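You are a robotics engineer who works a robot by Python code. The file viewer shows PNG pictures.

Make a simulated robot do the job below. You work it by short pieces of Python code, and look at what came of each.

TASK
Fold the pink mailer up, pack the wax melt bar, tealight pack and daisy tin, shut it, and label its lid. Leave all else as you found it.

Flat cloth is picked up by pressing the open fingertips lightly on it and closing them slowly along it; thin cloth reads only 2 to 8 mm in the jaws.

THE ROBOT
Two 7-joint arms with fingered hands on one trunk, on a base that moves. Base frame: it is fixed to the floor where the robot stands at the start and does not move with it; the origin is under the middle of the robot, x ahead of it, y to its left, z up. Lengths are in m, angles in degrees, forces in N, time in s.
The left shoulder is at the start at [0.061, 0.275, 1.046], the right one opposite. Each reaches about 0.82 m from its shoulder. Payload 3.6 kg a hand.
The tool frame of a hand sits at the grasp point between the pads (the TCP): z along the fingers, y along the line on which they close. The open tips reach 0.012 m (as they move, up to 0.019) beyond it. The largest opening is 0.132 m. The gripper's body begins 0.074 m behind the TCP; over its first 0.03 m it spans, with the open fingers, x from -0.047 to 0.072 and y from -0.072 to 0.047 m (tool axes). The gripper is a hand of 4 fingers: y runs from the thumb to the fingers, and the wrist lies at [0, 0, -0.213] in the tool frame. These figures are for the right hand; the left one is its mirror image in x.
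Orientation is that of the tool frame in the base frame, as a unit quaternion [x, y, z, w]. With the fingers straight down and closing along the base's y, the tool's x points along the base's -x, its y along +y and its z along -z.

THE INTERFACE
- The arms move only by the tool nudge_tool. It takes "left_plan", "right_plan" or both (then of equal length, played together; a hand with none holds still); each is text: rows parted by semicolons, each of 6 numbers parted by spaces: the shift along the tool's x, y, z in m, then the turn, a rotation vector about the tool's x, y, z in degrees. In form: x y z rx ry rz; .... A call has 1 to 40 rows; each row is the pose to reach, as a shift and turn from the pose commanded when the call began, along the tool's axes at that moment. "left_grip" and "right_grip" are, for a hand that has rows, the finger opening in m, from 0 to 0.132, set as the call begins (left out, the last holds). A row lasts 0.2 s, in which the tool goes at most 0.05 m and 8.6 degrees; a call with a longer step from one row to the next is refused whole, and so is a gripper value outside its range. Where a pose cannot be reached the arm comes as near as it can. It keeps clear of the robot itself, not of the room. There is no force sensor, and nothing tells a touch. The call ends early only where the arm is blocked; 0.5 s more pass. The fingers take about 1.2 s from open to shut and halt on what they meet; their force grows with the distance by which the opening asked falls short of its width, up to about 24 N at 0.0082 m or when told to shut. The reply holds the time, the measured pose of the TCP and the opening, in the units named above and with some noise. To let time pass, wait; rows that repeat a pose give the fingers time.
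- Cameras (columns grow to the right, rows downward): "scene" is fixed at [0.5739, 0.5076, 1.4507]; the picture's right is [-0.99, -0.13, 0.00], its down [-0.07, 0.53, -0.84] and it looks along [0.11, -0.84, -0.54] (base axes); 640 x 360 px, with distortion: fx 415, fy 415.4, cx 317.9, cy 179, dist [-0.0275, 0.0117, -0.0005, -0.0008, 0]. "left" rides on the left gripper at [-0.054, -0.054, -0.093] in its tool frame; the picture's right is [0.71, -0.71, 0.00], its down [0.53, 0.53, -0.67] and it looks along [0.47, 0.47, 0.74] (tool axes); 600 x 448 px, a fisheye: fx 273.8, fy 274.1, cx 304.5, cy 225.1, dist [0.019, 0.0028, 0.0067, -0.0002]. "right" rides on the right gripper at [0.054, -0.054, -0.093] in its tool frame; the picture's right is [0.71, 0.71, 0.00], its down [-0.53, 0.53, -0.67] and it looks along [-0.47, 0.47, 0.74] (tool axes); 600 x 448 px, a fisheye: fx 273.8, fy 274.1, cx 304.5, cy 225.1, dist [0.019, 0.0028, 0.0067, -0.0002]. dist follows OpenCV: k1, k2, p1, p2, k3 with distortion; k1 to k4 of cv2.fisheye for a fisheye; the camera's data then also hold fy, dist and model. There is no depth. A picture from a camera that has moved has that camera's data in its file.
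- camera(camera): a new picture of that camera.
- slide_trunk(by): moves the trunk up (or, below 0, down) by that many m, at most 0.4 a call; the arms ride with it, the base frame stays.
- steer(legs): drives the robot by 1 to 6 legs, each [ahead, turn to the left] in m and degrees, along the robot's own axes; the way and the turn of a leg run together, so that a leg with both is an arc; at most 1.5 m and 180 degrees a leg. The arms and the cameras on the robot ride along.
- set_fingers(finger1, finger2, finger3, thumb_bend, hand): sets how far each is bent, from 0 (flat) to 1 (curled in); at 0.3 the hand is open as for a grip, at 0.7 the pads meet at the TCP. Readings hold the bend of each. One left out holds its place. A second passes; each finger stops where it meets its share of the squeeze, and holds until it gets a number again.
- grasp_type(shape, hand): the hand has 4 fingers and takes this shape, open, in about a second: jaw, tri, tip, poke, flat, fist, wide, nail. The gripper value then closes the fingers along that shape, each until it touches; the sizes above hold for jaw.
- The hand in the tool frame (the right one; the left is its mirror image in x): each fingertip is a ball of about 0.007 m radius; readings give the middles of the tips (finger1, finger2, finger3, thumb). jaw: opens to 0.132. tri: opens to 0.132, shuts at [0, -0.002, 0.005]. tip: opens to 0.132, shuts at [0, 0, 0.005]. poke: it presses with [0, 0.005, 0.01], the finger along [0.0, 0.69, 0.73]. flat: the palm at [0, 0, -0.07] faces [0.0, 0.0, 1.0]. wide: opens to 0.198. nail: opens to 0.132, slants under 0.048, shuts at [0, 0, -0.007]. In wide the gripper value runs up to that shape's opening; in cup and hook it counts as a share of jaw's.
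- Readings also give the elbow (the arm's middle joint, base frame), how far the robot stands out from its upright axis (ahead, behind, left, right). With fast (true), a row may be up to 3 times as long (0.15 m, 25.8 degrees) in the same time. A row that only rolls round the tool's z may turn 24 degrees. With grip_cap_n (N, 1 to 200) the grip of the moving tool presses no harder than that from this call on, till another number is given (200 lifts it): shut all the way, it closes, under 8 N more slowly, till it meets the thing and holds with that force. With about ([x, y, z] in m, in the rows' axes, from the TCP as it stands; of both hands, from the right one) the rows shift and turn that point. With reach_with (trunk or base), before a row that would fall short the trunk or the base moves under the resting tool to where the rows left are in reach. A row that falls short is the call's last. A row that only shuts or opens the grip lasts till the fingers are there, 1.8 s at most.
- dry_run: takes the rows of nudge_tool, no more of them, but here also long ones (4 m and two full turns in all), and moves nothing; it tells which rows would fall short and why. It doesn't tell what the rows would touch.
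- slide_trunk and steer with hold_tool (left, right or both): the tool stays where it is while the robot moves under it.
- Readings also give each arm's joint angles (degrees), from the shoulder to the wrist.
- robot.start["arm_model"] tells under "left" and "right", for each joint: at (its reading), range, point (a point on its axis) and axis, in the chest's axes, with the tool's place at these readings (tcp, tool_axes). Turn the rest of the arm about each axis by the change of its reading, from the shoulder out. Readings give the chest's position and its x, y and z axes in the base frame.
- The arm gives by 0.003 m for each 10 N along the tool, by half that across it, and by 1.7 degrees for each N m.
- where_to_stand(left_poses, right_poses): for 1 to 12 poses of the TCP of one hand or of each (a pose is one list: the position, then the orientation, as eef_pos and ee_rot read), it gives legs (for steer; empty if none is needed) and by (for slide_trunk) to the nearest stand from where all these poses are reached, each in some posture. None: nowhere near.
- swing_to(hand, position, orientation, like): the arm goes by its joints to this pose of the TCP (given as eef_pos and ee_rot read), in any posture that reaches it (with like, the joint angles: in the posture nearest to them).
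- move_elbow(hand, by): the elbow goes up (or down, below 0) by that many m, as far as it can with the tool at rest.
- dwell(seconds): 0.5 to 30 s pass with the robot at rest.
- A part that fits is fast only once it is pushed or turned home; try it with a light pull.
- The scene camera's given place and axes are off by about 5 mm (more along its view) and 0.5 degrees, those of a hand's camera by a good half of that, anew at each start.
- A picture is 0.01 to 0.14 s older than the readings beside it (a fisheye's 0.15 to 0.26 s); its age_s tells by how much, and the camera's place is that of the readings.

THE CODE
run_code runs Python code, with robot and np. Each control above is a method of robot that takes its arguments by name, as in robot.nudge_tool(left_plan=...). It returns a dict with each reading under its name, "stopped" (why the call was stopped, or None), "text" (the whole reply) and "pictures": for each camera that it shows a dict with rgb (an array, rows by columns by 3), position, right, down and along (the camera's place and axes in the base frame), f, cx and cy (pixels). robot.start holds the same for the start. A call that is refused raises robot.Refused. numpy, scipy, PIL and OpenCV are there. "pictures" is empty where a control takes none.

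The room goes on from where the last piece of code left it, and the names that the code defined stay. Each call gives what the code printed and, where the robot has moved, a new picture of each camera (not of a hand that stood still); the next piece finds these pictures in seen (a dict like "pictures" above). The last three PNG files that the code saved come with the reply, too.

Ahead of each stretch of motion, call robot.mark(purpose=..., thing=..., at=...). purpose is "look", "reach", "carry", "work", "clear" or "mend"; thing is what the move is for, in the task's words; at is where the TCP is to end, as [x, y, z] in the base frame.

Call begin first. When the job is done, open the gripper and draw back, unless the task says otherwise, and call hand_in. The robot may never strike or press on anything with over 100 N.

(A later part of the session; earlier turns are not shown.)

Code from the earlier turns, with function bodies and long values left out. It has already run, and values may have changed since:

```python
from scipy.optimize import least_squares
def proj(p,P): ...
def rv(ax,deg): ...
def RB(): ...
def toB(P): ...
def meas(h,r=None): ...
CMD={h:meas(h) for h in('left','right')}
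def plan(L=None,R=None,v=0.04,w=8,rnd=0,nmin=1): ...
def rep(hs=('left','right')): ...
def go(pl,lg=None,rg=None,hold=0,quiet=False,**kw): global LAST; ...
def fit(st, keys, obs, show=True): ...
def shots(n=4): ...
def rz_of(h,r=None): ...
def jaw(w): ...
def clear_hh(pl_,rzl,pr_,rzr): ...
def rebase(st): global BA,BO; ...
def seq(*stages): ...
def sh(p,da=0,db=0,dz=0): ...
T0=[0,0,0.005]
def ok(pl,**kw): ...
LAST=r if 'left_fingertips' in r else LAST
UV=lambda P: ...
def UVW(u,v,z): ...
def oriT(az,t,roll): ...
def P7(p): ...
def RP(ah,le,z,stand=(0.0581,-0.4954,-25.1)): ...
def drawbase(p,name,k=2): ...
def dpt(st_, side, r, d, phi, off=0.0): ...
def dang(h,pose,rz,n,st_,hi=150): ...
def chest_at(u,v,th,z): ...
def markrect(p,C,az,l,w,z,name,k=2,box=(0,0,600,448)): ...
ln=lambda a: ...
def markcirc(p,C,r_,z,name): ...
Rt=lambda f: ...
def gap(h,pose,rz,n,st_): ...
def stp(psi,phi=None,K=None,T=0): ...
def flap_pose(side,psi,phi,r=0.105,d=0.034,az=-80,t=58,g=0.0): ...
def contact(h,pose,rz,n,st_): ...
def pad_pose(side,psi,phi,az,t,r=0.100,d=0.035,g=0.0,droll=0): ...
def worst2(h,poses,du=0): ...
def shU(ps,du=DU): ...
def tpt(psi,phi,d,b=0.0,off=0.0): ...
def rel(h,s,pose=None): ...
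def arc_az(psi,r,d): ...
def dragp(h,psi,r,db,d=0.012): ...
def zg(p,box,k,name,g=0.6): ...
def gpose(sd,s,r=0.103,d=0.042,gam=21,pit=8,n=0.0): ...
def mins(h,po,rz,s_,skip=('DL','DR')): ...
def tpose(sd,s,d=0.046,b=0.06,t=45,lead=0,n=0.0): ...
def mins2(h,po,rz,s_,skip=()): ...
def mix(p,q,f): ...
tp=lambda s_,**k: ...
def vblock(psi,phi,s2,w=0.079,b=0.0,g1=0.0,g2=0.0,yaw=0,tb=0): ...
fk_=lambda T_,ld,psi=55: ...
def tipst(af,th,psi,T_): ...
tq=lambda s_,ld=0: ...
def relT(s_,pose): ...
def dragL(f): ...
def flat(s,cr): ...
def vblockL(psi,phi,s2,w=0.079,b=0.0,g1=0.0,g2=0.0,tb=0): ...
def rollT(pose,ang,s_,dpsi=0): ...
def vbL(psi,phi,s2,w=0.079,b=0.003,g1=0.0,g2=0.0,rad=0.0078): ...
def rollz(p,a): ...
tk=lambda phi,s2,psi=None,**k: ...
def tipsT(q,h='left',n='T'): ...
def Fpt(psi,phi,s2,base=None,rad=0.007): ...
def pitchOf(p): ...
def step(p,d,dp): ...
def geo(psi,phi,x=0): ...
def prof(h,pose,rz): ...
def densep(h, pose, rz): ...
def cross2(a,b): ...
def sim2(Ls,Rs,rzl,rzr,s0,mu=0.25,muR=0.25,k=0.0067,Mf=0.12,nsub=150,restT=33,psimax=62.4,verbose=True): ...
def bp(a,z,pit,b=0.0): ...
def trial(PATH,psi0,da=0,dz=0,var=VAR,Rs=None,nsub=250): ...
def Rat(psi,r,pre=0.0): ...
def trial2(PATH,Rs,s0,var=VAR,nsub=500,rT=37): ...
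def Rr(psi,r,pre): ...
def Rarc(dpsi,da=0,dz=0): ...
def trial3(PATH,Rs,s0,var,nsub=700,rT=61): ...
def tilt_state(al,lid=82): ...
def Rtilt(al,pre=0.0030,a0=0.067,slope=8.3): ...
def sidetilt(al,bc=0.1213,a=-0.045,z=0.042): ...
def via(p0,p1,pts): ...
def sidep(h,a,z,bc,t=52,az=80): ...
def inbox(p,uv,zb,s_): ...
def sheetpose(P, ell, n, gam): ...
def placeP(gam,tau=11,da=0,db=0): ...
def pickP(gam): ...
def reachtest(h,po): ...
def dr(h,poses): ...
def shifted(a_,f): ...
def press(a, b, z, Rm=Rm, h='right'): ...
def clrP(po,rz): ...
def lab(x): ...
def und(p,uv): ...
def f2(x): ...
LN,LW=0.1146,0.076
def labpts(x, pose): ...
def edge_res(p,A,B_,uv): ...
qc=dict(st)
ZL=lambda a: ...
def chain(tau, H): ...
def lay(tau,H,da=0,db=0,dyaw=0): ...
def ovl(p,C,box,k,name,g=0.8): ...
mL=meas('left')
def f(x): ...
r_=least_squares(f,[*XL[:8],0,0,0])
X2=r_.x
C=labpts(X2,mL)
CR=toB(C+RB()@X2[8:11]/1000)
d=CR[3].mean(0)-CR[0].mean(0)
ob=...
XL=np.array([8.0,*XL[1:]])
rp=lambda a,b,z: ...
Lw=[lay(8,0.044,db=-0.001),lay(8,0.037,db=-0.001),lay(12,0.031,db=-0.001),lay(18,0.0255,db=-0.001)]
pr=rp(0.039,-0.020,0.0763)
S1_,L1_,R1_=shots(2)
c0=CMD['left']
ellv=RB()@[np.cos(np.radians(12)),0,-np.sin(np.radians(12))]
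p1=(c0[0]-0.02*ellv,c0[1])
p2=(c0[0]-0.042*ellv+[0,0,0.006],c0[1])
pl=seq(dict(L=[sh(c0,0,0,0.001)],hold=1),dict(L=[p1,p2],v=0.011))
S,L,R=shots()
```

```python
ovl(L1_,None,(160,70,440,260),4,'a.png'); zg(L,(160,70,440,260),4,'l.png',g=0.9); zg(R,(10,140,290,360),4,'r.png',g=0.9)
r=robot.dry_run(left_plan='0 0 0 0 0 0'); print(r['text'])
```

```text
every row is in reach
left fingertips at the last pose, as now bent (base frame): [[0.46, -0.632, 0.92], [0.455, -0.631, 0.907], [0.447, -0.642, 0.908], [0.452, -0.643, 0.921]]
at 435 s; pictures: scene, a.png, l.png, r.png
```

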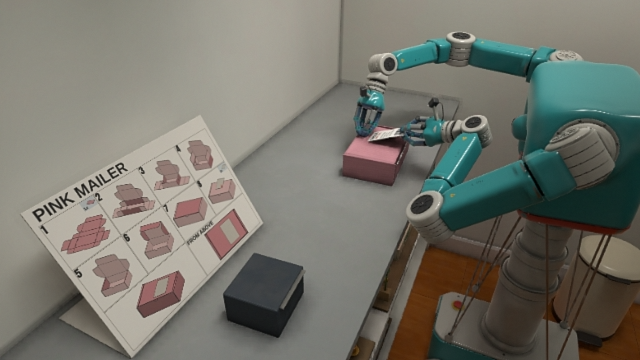

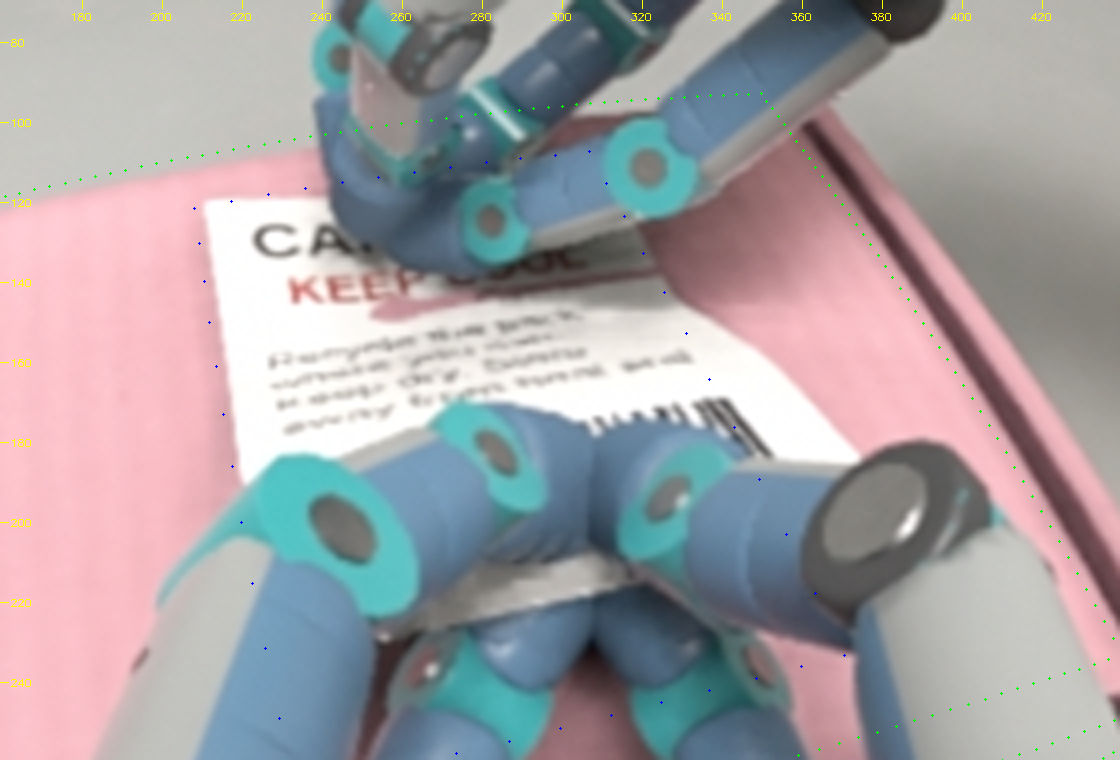

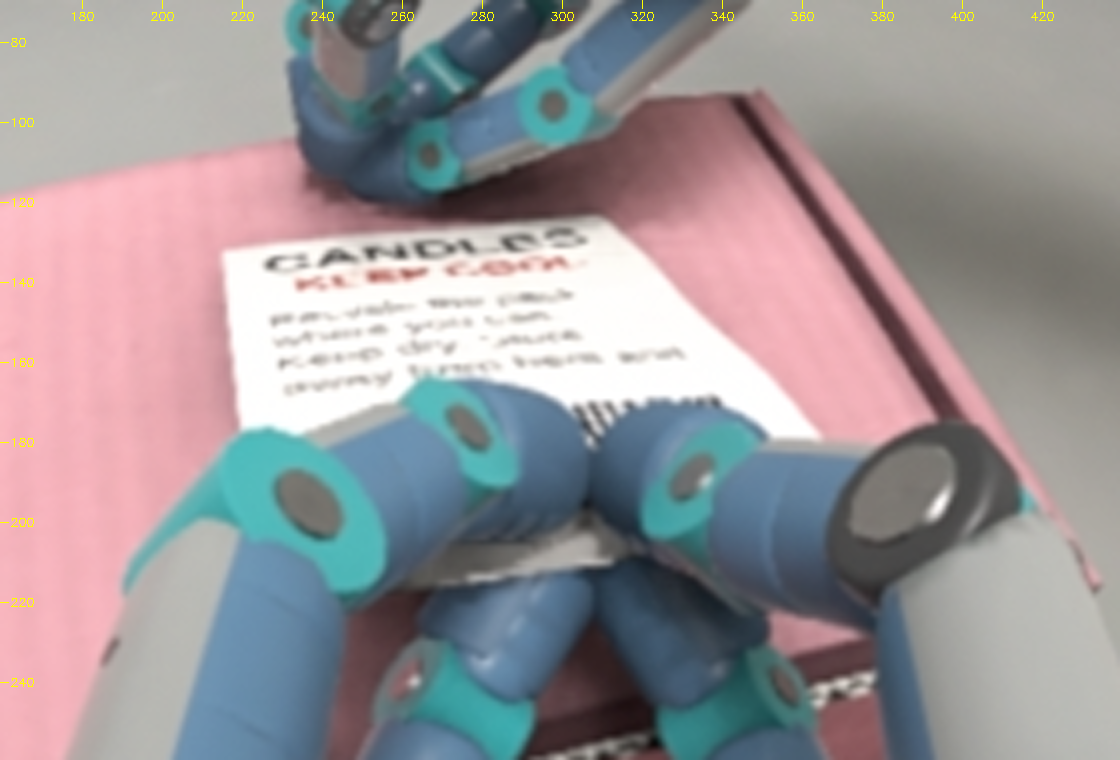

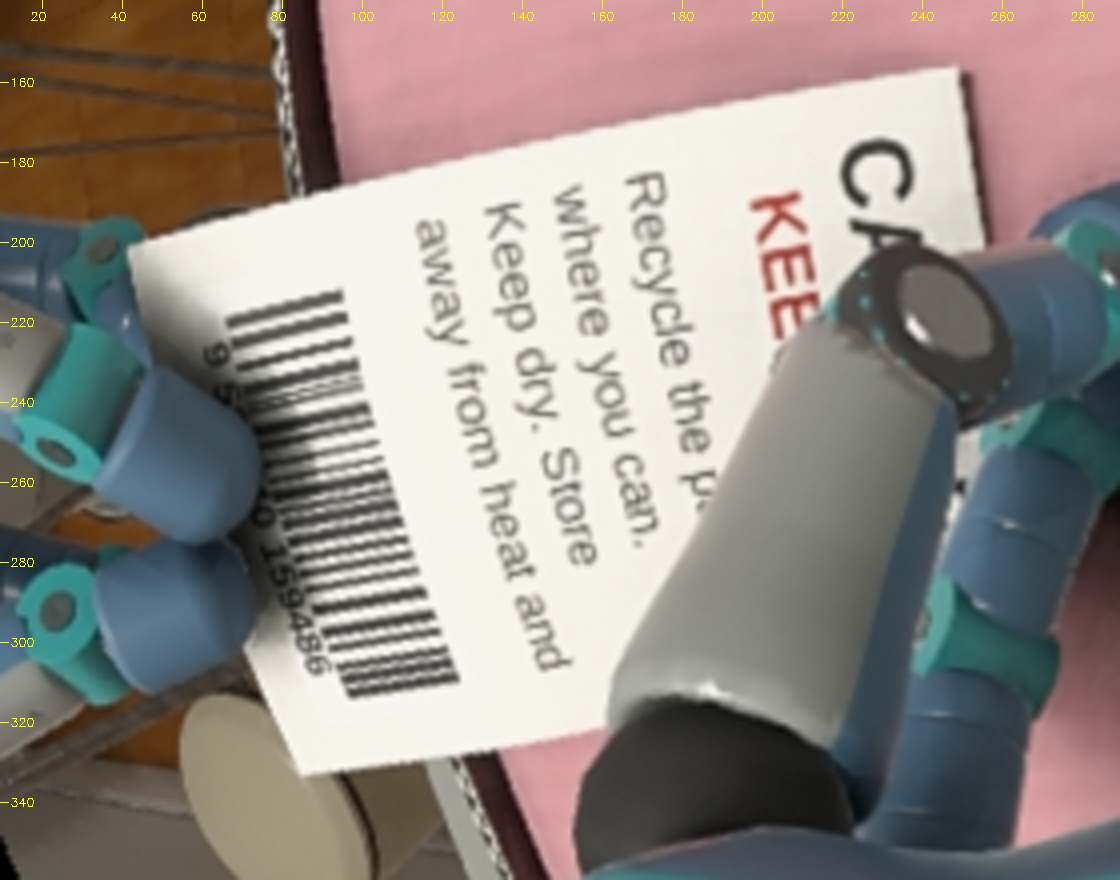

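```python
obs=[(R,'lid',0.2895,0.104,(86,72)),(R,'lid',(0.1453,0.1),(0.1453,-0.1),(299,5)),(R,'lid',(0.1453,0.1),(0.1453,-0.1),(331.5,178)),(R,'lid',(0.2895,0.1),(0.2895,-0.1),(93.5,180)),(R,'lid',(0.2895,0.1),(0.2895,-0.1),(148,355)),(R,'lid',(0.1453,0.104),(0.2895,0.104),(200,21)),(S,'OL',0.0755,0.1163,(342,175.3)),(S,'OL',-0.0755,0.1163,(391.8,186))]
q=fit({**qc,'a':-0.014},['a','b','yaw'],obs)
ob=[(L,'lid',0.1453,0.104,(116.5,132.5)),(L,'lid',0.1453,-0.104,(341,94)),(L,'lid',0.2895,0.104,(102,290)),(L,'F',-0.1453,0.1128,(92,305))]; qL=fit(q,['a','b','yaw'],ob)
st=rebase(q); qc=dict(st)
mL=meas('left')
def f(x):
    C=labpts(x,mL); CR=C+RB()@x[8:11]/1000
    o=[proj(L,C[3,0])[0]-(215,132),proj(L,C[3,1])[0]-(310,123),edge_res(L,C[0,1],C[1,1],(363,177.5)),edge_res(L,C[0,0],C[0,1],(270,215)),edge_res(L,C[0,0],C[0,1],(310,210.5)),edge_res(L,C[1,0],C[2,0],(220,176))]
    o+=[proj(R,CR[3,0])[0]-(249.5,156),edge_res(R,CR[3,0],CR[3,1],(255,198)),proj(R,CR[0,0])[0]-(41.5,200.5),proj(R,CR[0,1])[0]-(85,333),edge_res(R,CR[1,0],CR[2,0],(140,175.5)),edge_res(R,CR[1,1],CR[2,1],(160,321.5))]
    o+=[0.7*(proj(S,C[3,0])[0]-(367.3,140.3)),0.7*(proj(S,C[0,1])[0]-(399,127.3))]
    return np.r_[np.concatenate(o),x[2]*1.0,(x[8:11]-[1.4,3.6,0.9])*0.6]
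r_=least_squares(f,[4,-1,0,-1,0,0,8,0,1,3,1]); X3=r_.x; print(X3.round(1),r_.fun.round(1))
C=labpts(X3,mL); CR=toB(C+RB()@X3[8:11]/1000); print(CR.reshape(-1,3).round(4)); d=CR[3].mean(0)-CR[0].mean(0); print('far',CR[3].mean(0).round(4),'near',CR[0].mean(0).round(4),'yaw',np.degrees(np.arctan2(d[1],d[0])))
ell=(C[1].mean(0)-C[0].mean(0))/(LN/3); print('tips past the edge',((mL[0]+np.array(LAST['left_fingertips'])@mL[1].T-C[0].mean(0))@ell).round(4))
```

```text
{'a': -0.0146, 'b': -0.0016, 'yaw': 0.4} res [1.3 1.8 0.1 2.  0.2 1.1 0.7 0.7]
{'a': -0.0172, 'b': -0.005, 'yaw': -0.1} res [3.1 1.8 1.4 2.9]
[ 4.3 -1.7 -1.9 -1.8  0.3  4.  -6.3 15.   2.2  1.8  0.2] [ 0.4 -0.7 -0.8  0.6 -0.2 -0.2  1.2 -0.2 -0.5 -0.2  0.3  0.6 -0.  -0.6
  0.3  0.2 -0.1 -0.6  0.2  6.8 -0.4 -1.9  0.5 -1.1 -0.4]
[[-0.0705  0.0178  0.115 ]
 [-0.0739 -0.058   0.1105]
 [-0.0343  0.0169  0.1028]
 [-0.0377 -0.0589  0.0983]
 [ 0.003   0.0157  0.0946]
 [-0.0004 -0.0601  0.0902]
 [ 0.037   0.0152  0.0771]
 [ 0.0336 -0.0606  0.0727]]
far [ 0.0353 -0.0227  0.0749] near [-0.0722 -0.0201  0.1127] yaw -1.375206928464826
tips past the edge [0.0072 0.0067 0.0009 0.0022]
at 435 s; pictures: none, as the robot has not moved
```

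```python
XL=np.array([4.3,*XL[1:]]); c0=CMD['left']; G=c0[0]+c0[1]@T0; print(toB(G),chain(18,0.04),chain(18,0.03))
def mv(p,da,db,dz,yaw=0):
    G=p[0]+p[1]@T0; Q=rv([0,0,1],yaw); Rm=Q@p[1]; return (G+RB()@[da,db,dz]-Rm@T0,Rm)
Lw=[mv(c0,0.003,0,0.003),mv(c0,0.014,0,0.002,1.0),mv(c0,0.0205,0,-0.009,1.4)]
r0=CMD['right']
pl=seq(dict(R=[sh(r0,0,0,0.012)],v=0.008),dict(L=Lw,R=[sh(r0,-0.003,0,0.024),rp(0.041,-0.020,0.104)],v=0.005,rnd=1)); assert ok(pl); print(len(pl['left']))
robot.mark(purpose='mend',thing='label',at=Lw[-1][0].tolist())
go(pl)
S,L,R=shots()
ovl(L,None,(60,60,560,330),2,'l.png'); ovl(R,None,(80,0,420,360),3,'r.png'); ovl(S,None,(325,95,425,190),9,'s.png')
```

```text
[-0.07014874 -0.01994298  0.11288997] (array([18. , 23.3, 22.2]), array([0.0295, 0.0144, 0.    ]), 0.10270152494416061) (array([18. , 17. , 12.6]), array([0.0195, 0.0083, 0.    ]), 0.106044401819556)
8
t 437.1 stopped None
left B [-0.0544 -0.0185  0.107 ] err mm [-0.2 -0.1  1.7] deg 0.3 w 0.007 jaw bend [0.68, 0.69, 0.69, 0.68] q [  54.   19.  -63.  126.  -14.  -94. -152.] elbow v -0.150 z 0.876
   tips tool [[-0.0098, 0.0003, 0.0057], [-0.0003, 0.0094, 0.0052], [0.0095, -0.0007, 0.0037], [-0.0004, -0.009, 0.0048]]
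   tips B [[-0.0451, -0.0134, 0.111], [-0.0497, -0.0136, 0.0987], [-0.0551, -0.0265, 0.1007], [-0.0498, -0.0257, 0.1125]]
right B [ 0.0447 -0.0192  0.1114] err mm [-0.8  1.1  0. ] deg 0.1 w 0.0 jaw bend [0.71, 0.71, 0.7, 0.7] q [ 95.  36. -79.  73. -66.  59. -77.] elbow v -0.807 z 1.105
   tips tool [[0.0065, -0.0005, 0.0054], [0.0004, 0.0054, 0.0049], [-0.0062, -0.0001, 0.006], [0.0003, -0.0041, 0.0064]]
   tips B [[0.0501, -0.013, 0.1094], [0.0487, -0.0203, 0.1054], [0.0402, -0.0189, 0.104], [0.0431, -0.0128, 0.1076]]
at 437 s; pictures: scene, right, left, l.png, r.png, s.png
```

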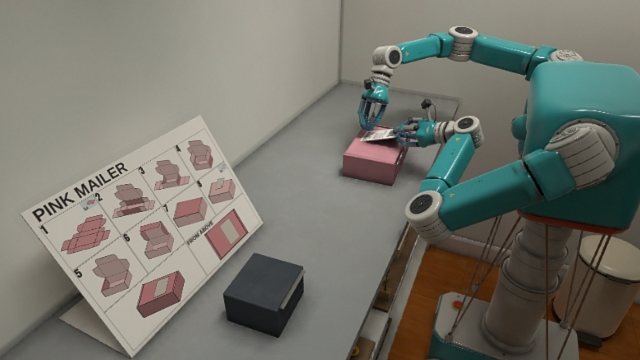

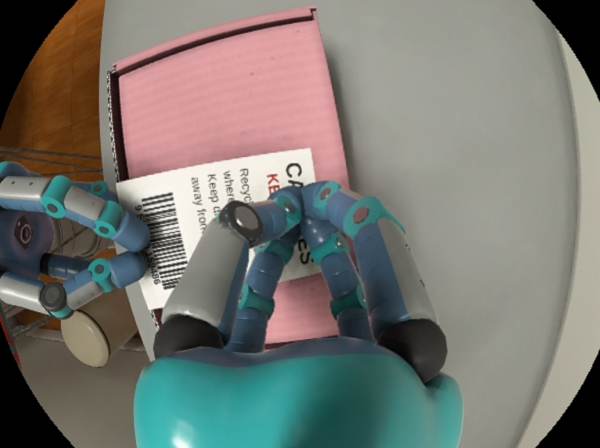

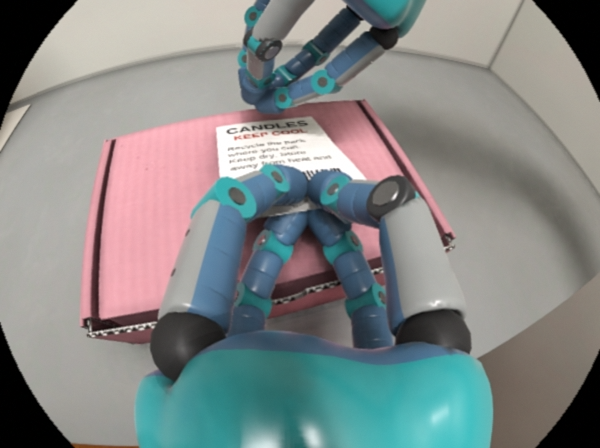

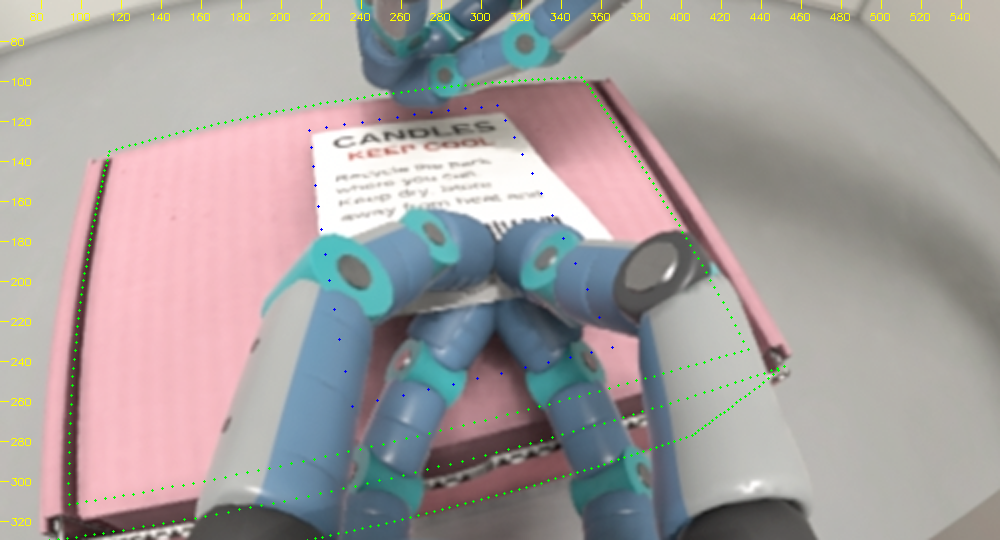

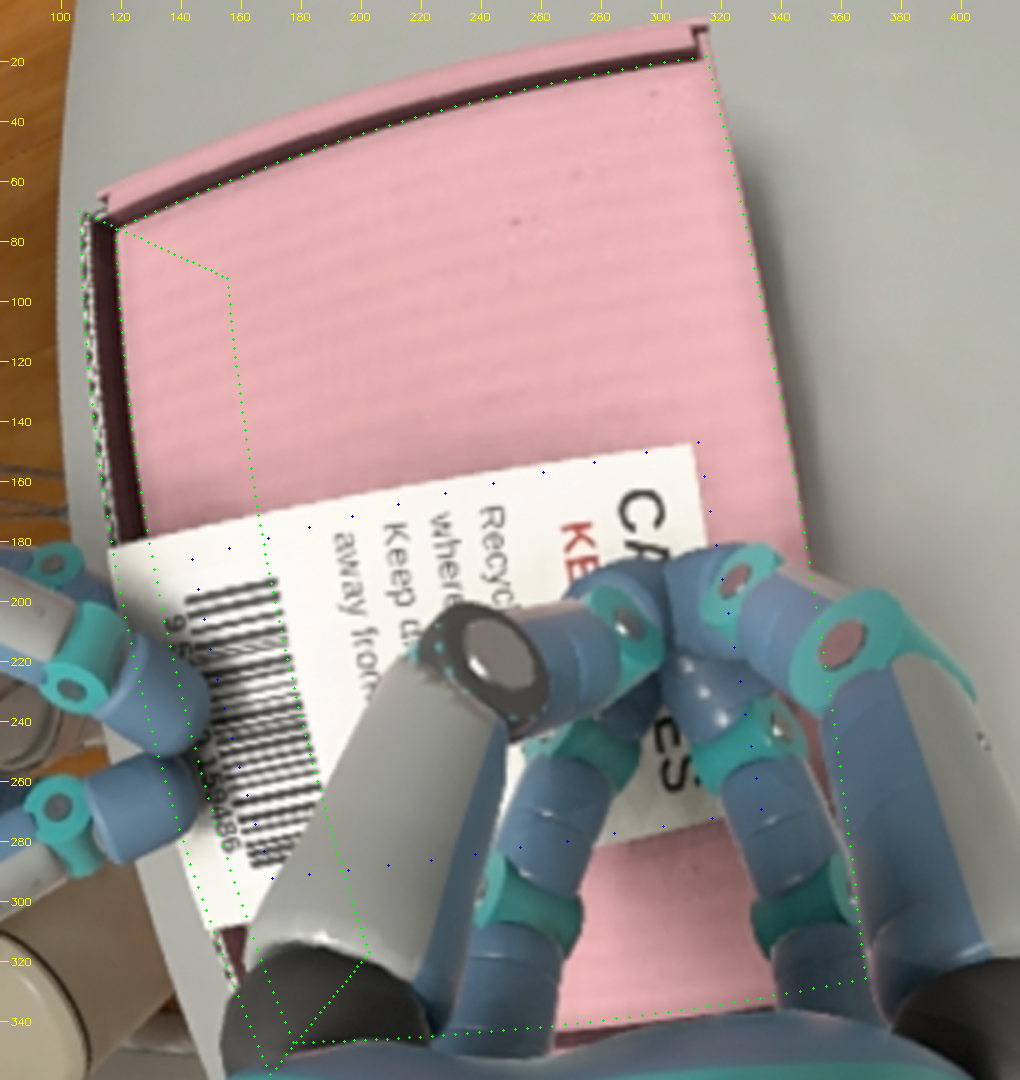

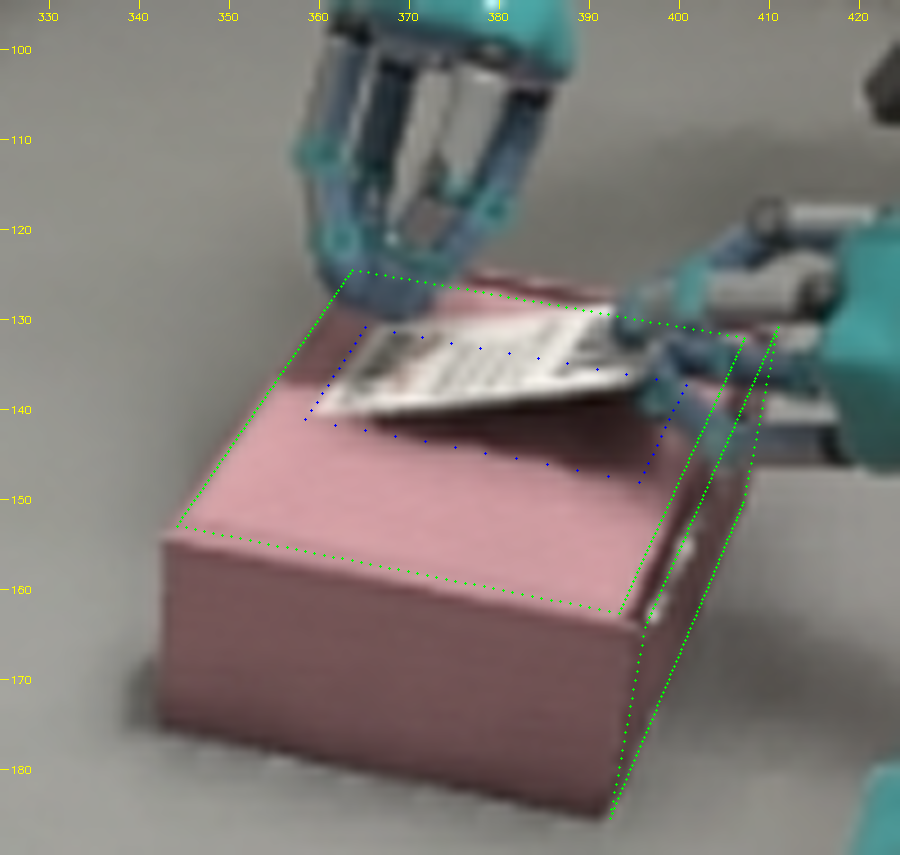

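```python
print(CMD)
S,L,R=shots()
ovl(L,None,(60,60,560,330),2,'l.png')
ovl(R,None,(80,0,420,360),3,'r.png')
ovl(S,None,(325,95,425,190),9,'s.png')
```

```text
{'left': (array([ 0.46925046, -0.63924712,  0.90634915]), array([[-0.57790254,  0.15196831,  0.80183183],
       [-0.55248693,  0.6502777 , -0.52143753],
       [-0.60065534, -0.74434168, -0.29183663]])), 'right': (array([ 0.56548249, -0.66514931,  0.91237402]), array([[ 0.88979806,  0.40232712,  0.21538872],
       [ 0.26048455, -0.83529975,  0.48417159],
       [ 0.37470951, -0.37470951, -0.8480481 ]]))}
at 437 s; pictures: l.png, r.png, s.png
```

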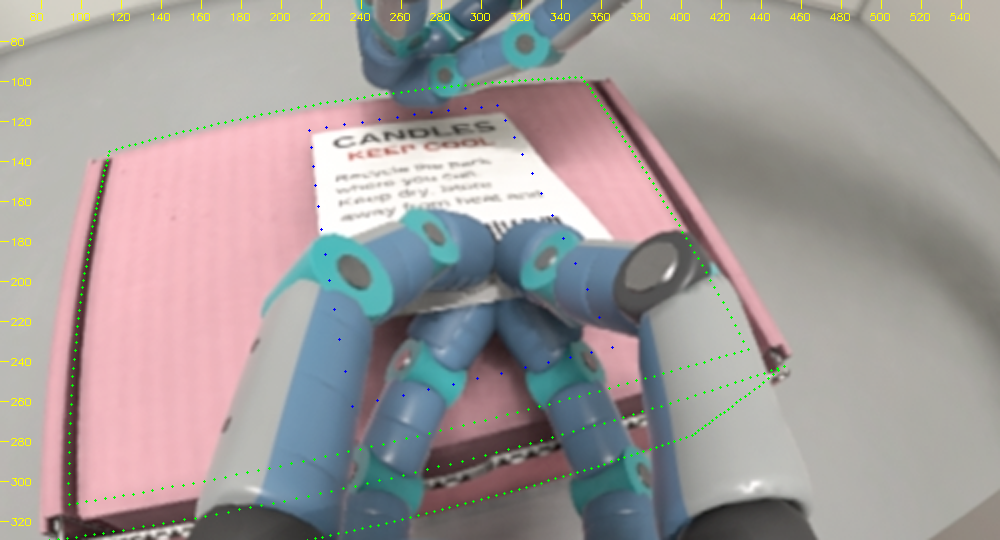

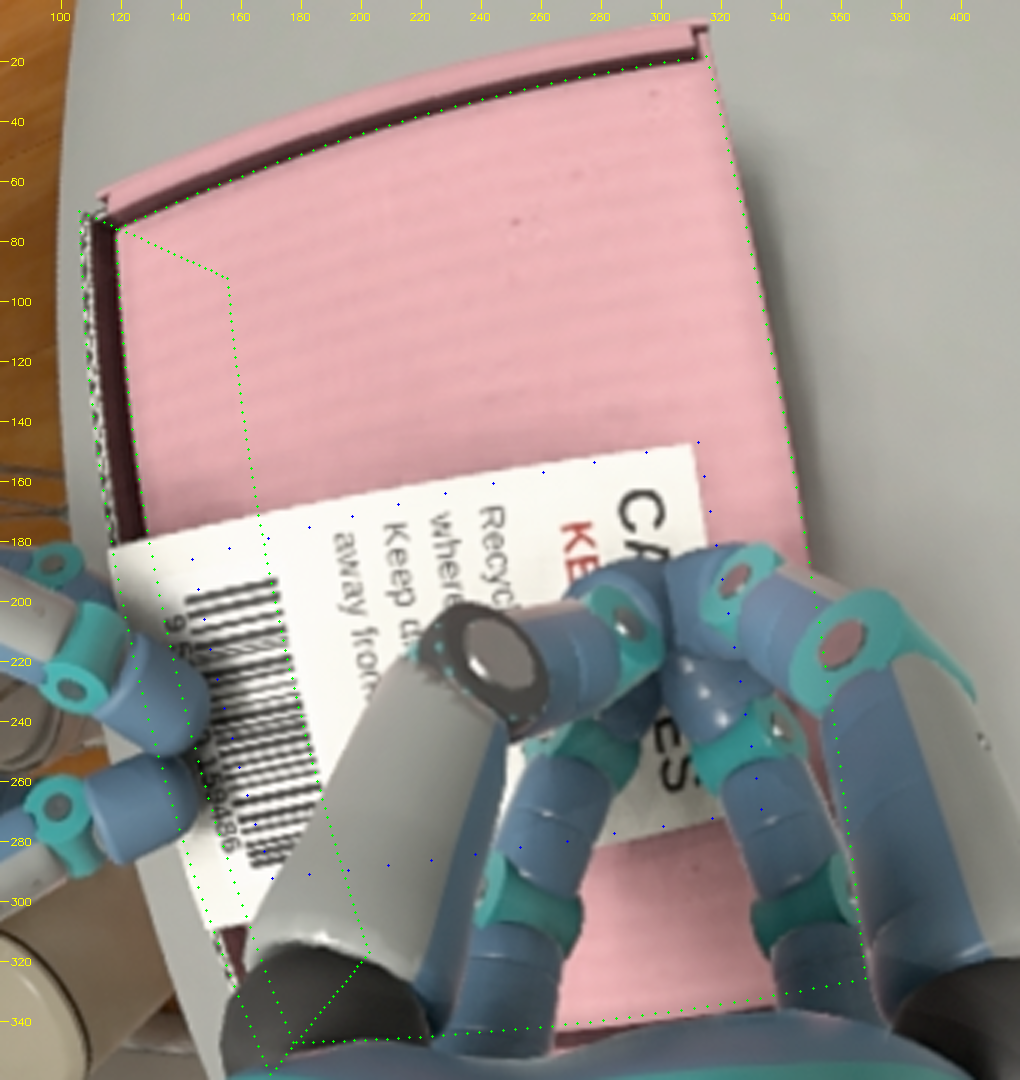

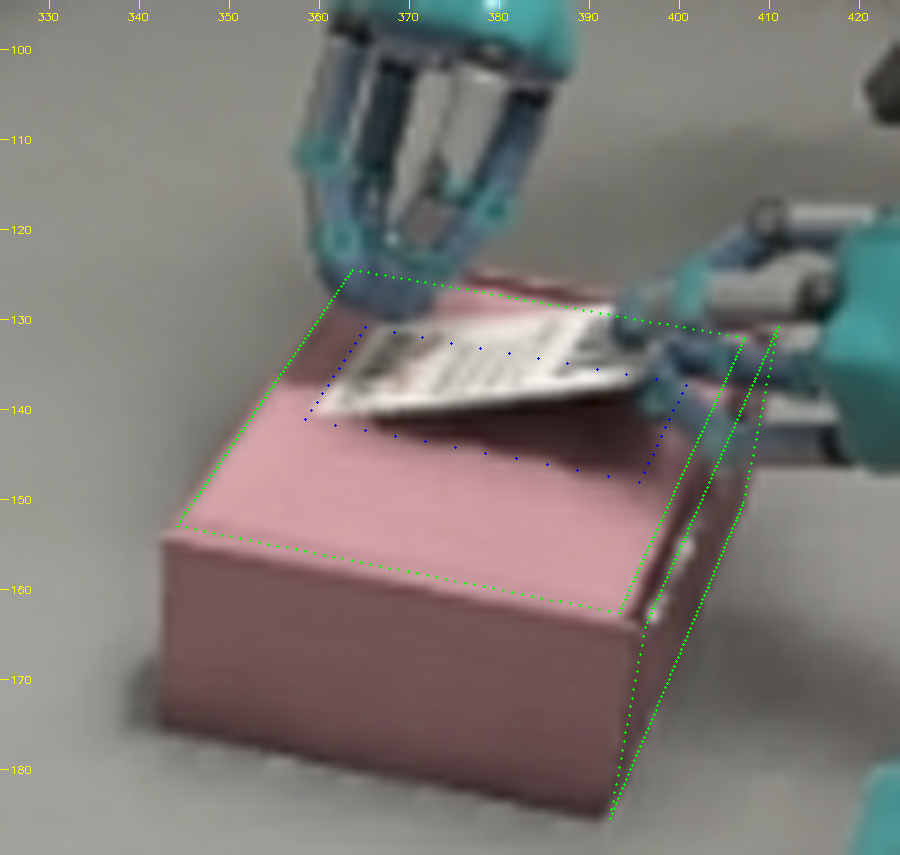

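```python
rep()
pL=CMD['left']
print(rz_of('left') if callable(rz_of) else None)
for w in (0.007,0.014,0.02,0.026):
    for dz in (0,0.004,0.008):
        print(w,dz,mins2('left',sh(pL,0.004,0,dz),jaw(w),qc))
ax=RB().T@pL[1][:,2]; print(ax)
for d in (0.005,0.01,0.02,0.03,0.04):
    print(d,mins2('left',sh(pL,0.004-d*ax[0],-d*ax[1],0.006-d*ax[2]),jaw(0.026),qc))
print(clear_hh(sh(pL,0.004,0,0.007),jaw(0.026),rp(0.039,-0.02,0.078),rz_of('right')))
```

```text
t 437.1 stopped None
left B [-0.0544 -0.0185  0.107 ] err mm [-0.2 -0.1  1.7] deg 0.3 w 0.007 jaw bend [0.68, 0.69, 0.69, 0.68] q [  54.   19.  -63.  126.  -14.  -94. -152.] elbow v -0.150 z 0.876
   tips tool [[-0.0098, 0.0003, 0.0057], [-0.0003, 0.0094, 0.0052], [0.0095, -0.0007, 0.0037], [-0.0004, -0.009, 0.0048]]
   tips B [[-0.0451, -0.0134, 0.111], [-0.0497, -0.0136, 0.0987], [-0.0551, -0.0265, 0.1007], [-0.0498, -0.0257, 0.1125]]
right B [ 0.0447 -0.0192  0.1114] err mm [-0.8  1.1  0. ] deg 0.1 w 0.0 jaw bend [0.71, 0.71, 0.7, 0.7] q [ 95.  36. -79.  73. -66.  59. -77.] elbow v -0.807 z 1.105
   tips tool [[0.0065, -0.0005, 0.0054], [0.0004, 0.0054, 0.0049], [-0.0062, -0.0001, 0.006], [0.0003, -0.0041, 0.0064]]
   tips B [[0.0501, -0.013, 0.1094], [0.0487, -0.0203, 0.1054], [0.0402, -0.0189, 0.104], [0.0431, -0.0128, 0.1076]]
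[(0.0098, 0.0057), (0.0094, 0.0052), (0.0095, 0.0037), (0.009, 0.0048)]
0.007 0 ['F-f2p 7', 'lid-f2m 9', 'T-f2m 10']
0.007 0.004 ['F-f2p 11', 'lid-f2m 13', 'T-f2m 14']
0.007 0.008 ['F-f2p 15', 'lid-f2m 17', 'T-f2m 18']
0.014 0 ['F-f2p 5', 'lid-f2m 7', 'T-f2m 8']
0.014 0.004 ['F-f2p 9', 'lid-f2m 11', 'T-f2m 12']
0.014 0.008 ['F-f2p 13', 'lid-f2m 15', 'T-f2m 16']
0.02 0 ['F-f2p 3', 'lid-f2m 5', 'T-f2m 6']
0.02 0.004 ['F-f2p 7', 'lid-f2m 9', 'T-f2m 10']
0.02 0.008 ['F-f2p 11', 'lid-f2m 13', 'T-f2m 14']
0.026 0 ['F-f2p 2', 'lid-f2m 3', 'T-f2m 4']
0.026 0.004 ['F-f2p 5', 'lid-f2m 7', 'T-f2m 8']
0.026 0.008 ['F-f2p 9', 'lid-f2m 11', 'T-f2m 12']
[ 0.9039346  -0.31262376 -0.29183663]
0.005 ['F-f2m 9', 'lid-f2m 10', 'T-f2m 11']
0.01 ['F-f2m 11', 'lid-f2m 12', 'T-f2m 13']
0.02 ['F-f2m 14', 'lid-f2m 16', 'T-f2m 17']
0.03 ['F-f2m 18']
0.04 []
(0.0459, 'thd', 'palm')
at 437 s; pictures: none, as the robot has not moved
```

```python
pL=CMD['left']
pr=rp(0.039,-0.020,0.0773); p1=sh(pL,0.004,0,0.001)
robot.mark(purpose='work',thing='label',at=pr[0].tolist())
pl=plan(L=[p1],R=[pr],v=0.009); assert ok(pl)
go(pl)
p2=sh(p1,0,0,0.006)
robot.mark(purpose='clear',thing='label',at=p2[0].tolist())
pl=plan(L=[p2],v=0.01); assert ok(pl)
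go(pl,lg=0.026,hold=2)
S,L,R=shots()
ovl(L,None,(60,60,560,330),2,'l.png')
ovl(R,None,(80,0,420,360),3,'r.png')
ovl(S,None,(325,95,425,190),9,'s.png')
```

```text
t 438.0 stopped None
left B [-0.051  -0.0187  0.1069] err mm [-0.8 -0.3  0.6] deg 0.4 w 0.0064 jaw bend [0.68, 0.69, 0.69, 0.68] q [  54.   20.  -63.  125.  -14.  -93. -152.] elbow v -0.148 z 0.874
   tips tool [[-0.0098, 0.0003, 0.0057], [-0.0003, 0.0094, 0.0052], [0.0092, 0.0005, 0.0047], [-0.0004, -0.009, 0.0048]]
   tips B [[-0.0416, -0.0136, 0.1109], [-0.0462, -0.0137, 0.0986], [-0.0506, -0.026, 0.0996], [-0.0463, -0.0259, 0.1124]]
right B [ 0.0429 -0.0191  0.0879] err mm [-0.5  1.2  3.2] deg 0.4 w 0.0 jaw bend [0.71, 0.71, 0.7, 0.7] q [ 93.  36. -79.  74. -68.  57. -77.] elbow v -0.809 z 1.094
   tips tool [[0.0065, -0.0005, 0.0054], [0.0004, 0.0054, 0.0049], [-0.0062, -0.0001, 0.006], [0.0003, -0.0041, 0.0064]]
   tips B [[0.0483, -0.0129, 0.086], [0.0469, -0.0202, 0.0819], [0.0385, -0.0188, 0.0805], [0.0413, -0.0127, 0.0842]]
t 439.3 stopped None
left B [-0.0514 -0.0188  0.1123] err mm [-1.3 -0.4 -0. ] deg 0.3 w 0.0289 jaw bend [0.62, 0.59, 0.62, 0.62] q [  54.   20.  -62.  125.  -13.  -94. -152.] elbow v -0.152 z 0.877
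   tips tool [[-0.0194, 0.0002, 0.0053], [-0.0012, 0.0248, 0.005], [0.0198, 0.0001, 0.0045], [-0.0001, -0.0189, 0.0046]]
   tips B [[-0.0384, -0.0071, 0.1223], [-0.0467, -0.0029, 0.0931], [-0.0557, -0.0335, 0.099], [-0.047, -0.0328, 0.1251]]
at 439 s; pictures: scene, right, left, l.png, r.png, s.png
```

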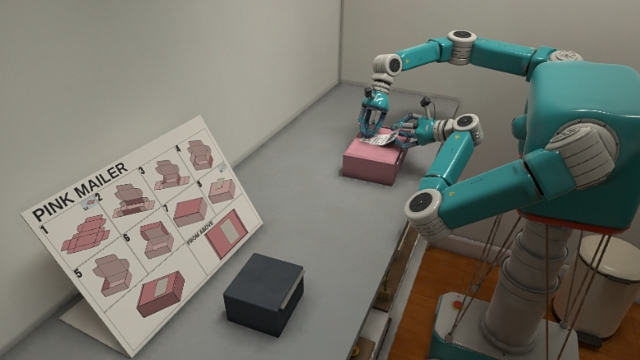

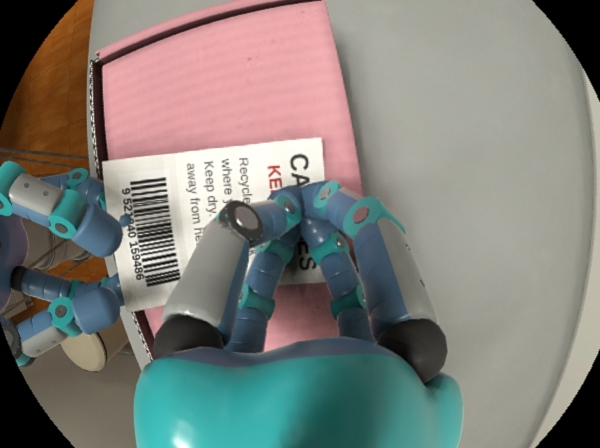

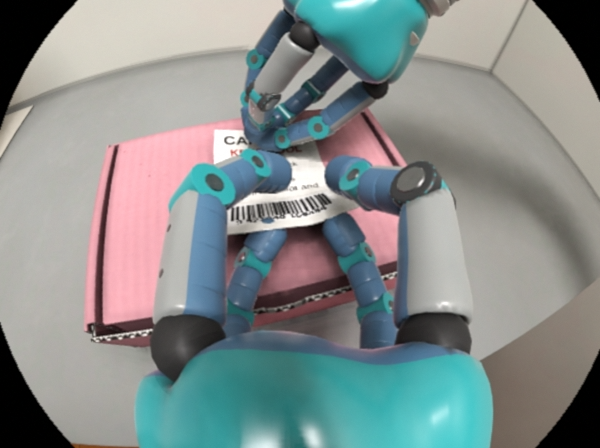

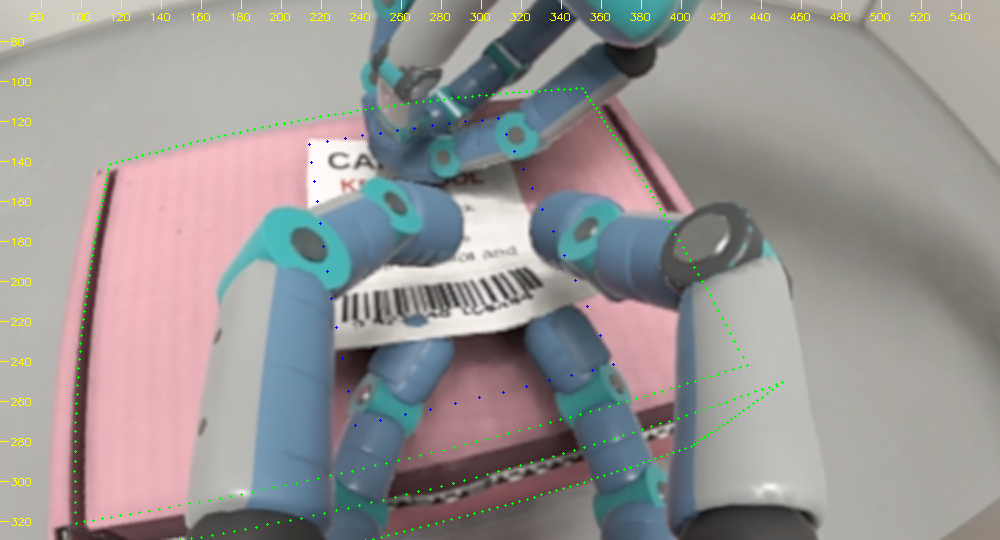

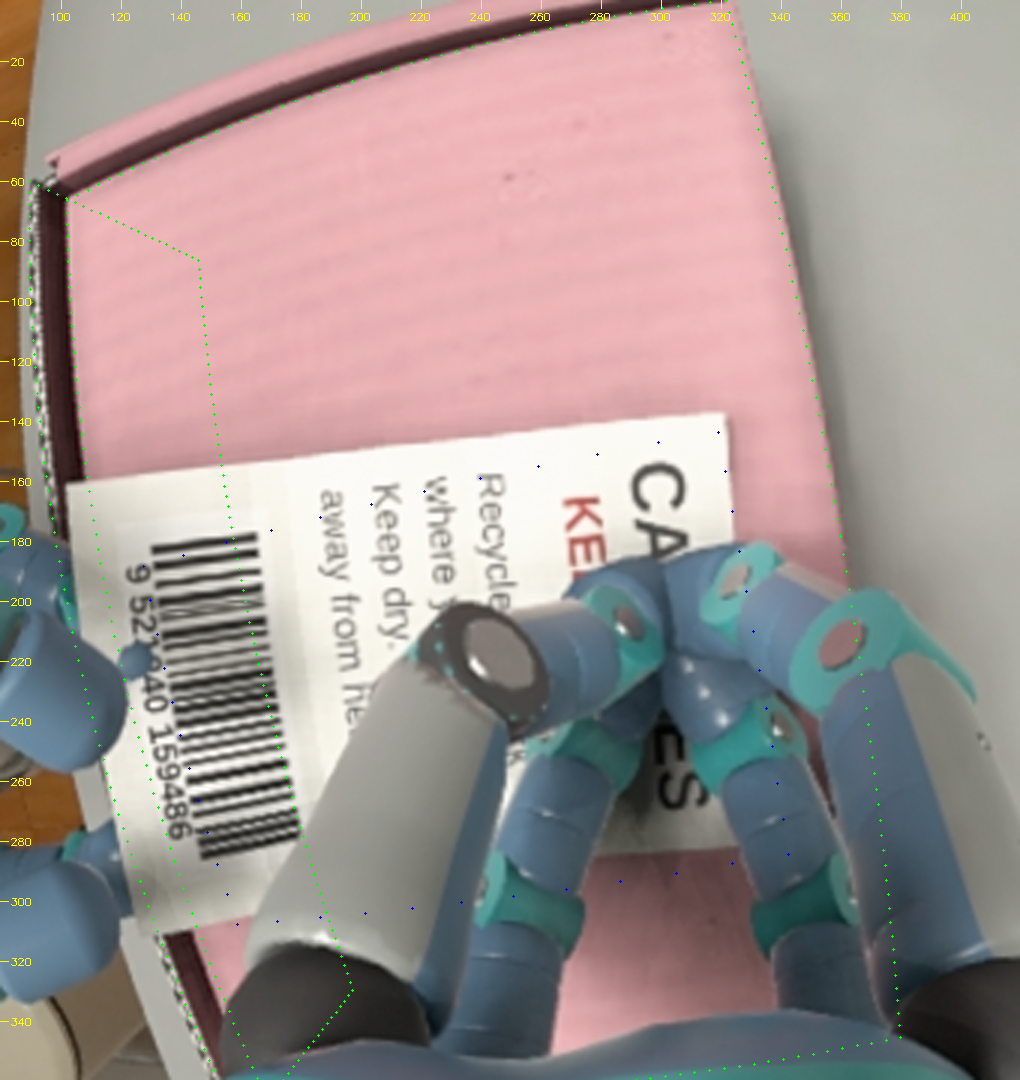

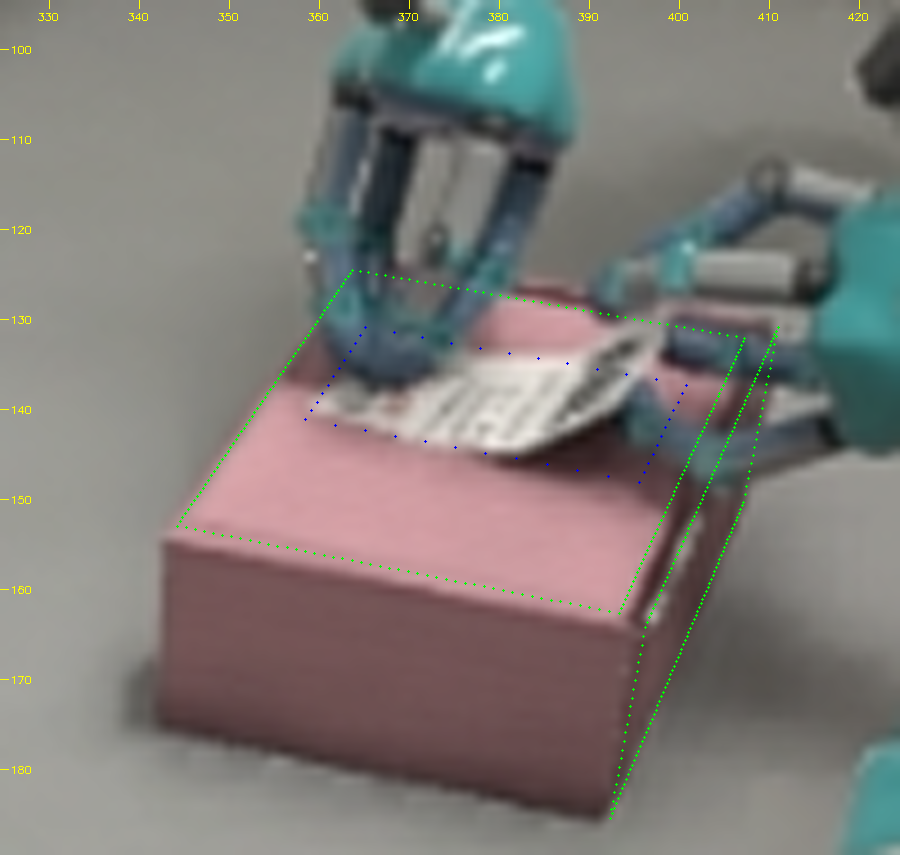

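```python
pL=CMD['left']
p1=sh(pL,-0.018,0.004,0.0); p2=sh(pL,-0.042,0.014,0.010)
for p in (pL,p1,p2): print(mins2('left',p,rz_of('left'),qc))
pl=plan(L=[p1,p2],v=0.008); assert ok(pl)
robot.mark(purpose='clear',thing='label',at=p2[0].tolist())
go(pl); rep(('right',))
S,L,R=shots()
ovl(L,None,(60,60,560,330),2,'l.png')
ovl(R,None,(80,0,420,360),3,'r.png')
ovl(S,None,(325,95,425,190),9,'s.png')
```

```text
['F-f2m 6', 'lid-f2m 6', 'T-f2m 8']
['F-f2m 6', 'lid-f2m 9', 'T-f2m 9']
[]
t 440.9 stopped None
left B [-0.0911 -0.0029  0.1226] err mm [1.  1.5 0.3] deg 0.3 w 0.0269 jaw bend [0.62, 0.62, 0.62, 0.62] q [  53.   19.  -64.  134.  -16. -102. -154.] elbow v -0.152 z 0.868
   tips tool [[-0.0194, 0.0002, 0.0053], [-0.0002, 0.019, 0.0045], [0.0198, 0.0001, 0.0045], [-0.0001, -0.0189, 0.0046]]
   tips B [[-0.0781, 0.0087, 0.1326], [-0.0872, 0.0086, 0.1073], [-0.0954, -0.0176, 0.1093], [-0.0867, -0.0169, 0.1354]]
t 440.9 stopped None
right B [ 0.0416 -0.0183  0.0879] err mm [-1.9  2.   3.2] deg 0.4 w 0.0 jaw bend [0.71, 0.71, 0.7, 0.7] q [ 93.  36. -79.  74. -68.  57. -77.] elbow v -0.809 z 1.094
   tips tool [[0.0065, -0.0005, 0.0054], [0.0004, 0.0054, 0.0049], [-0.0062, -0.0001, 0.006], [0.0003, -0.0041, 0.0064]]
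   tips B [[0.047, -0.0121, 0.086], [0.0456, -0.0194, 0.0819], [0.0371, -0.018, 0.0805], [0.04, -0.0119, 0.0842]]
at 441 s; pictures: scene, left, l.png, r.png, s.png
```

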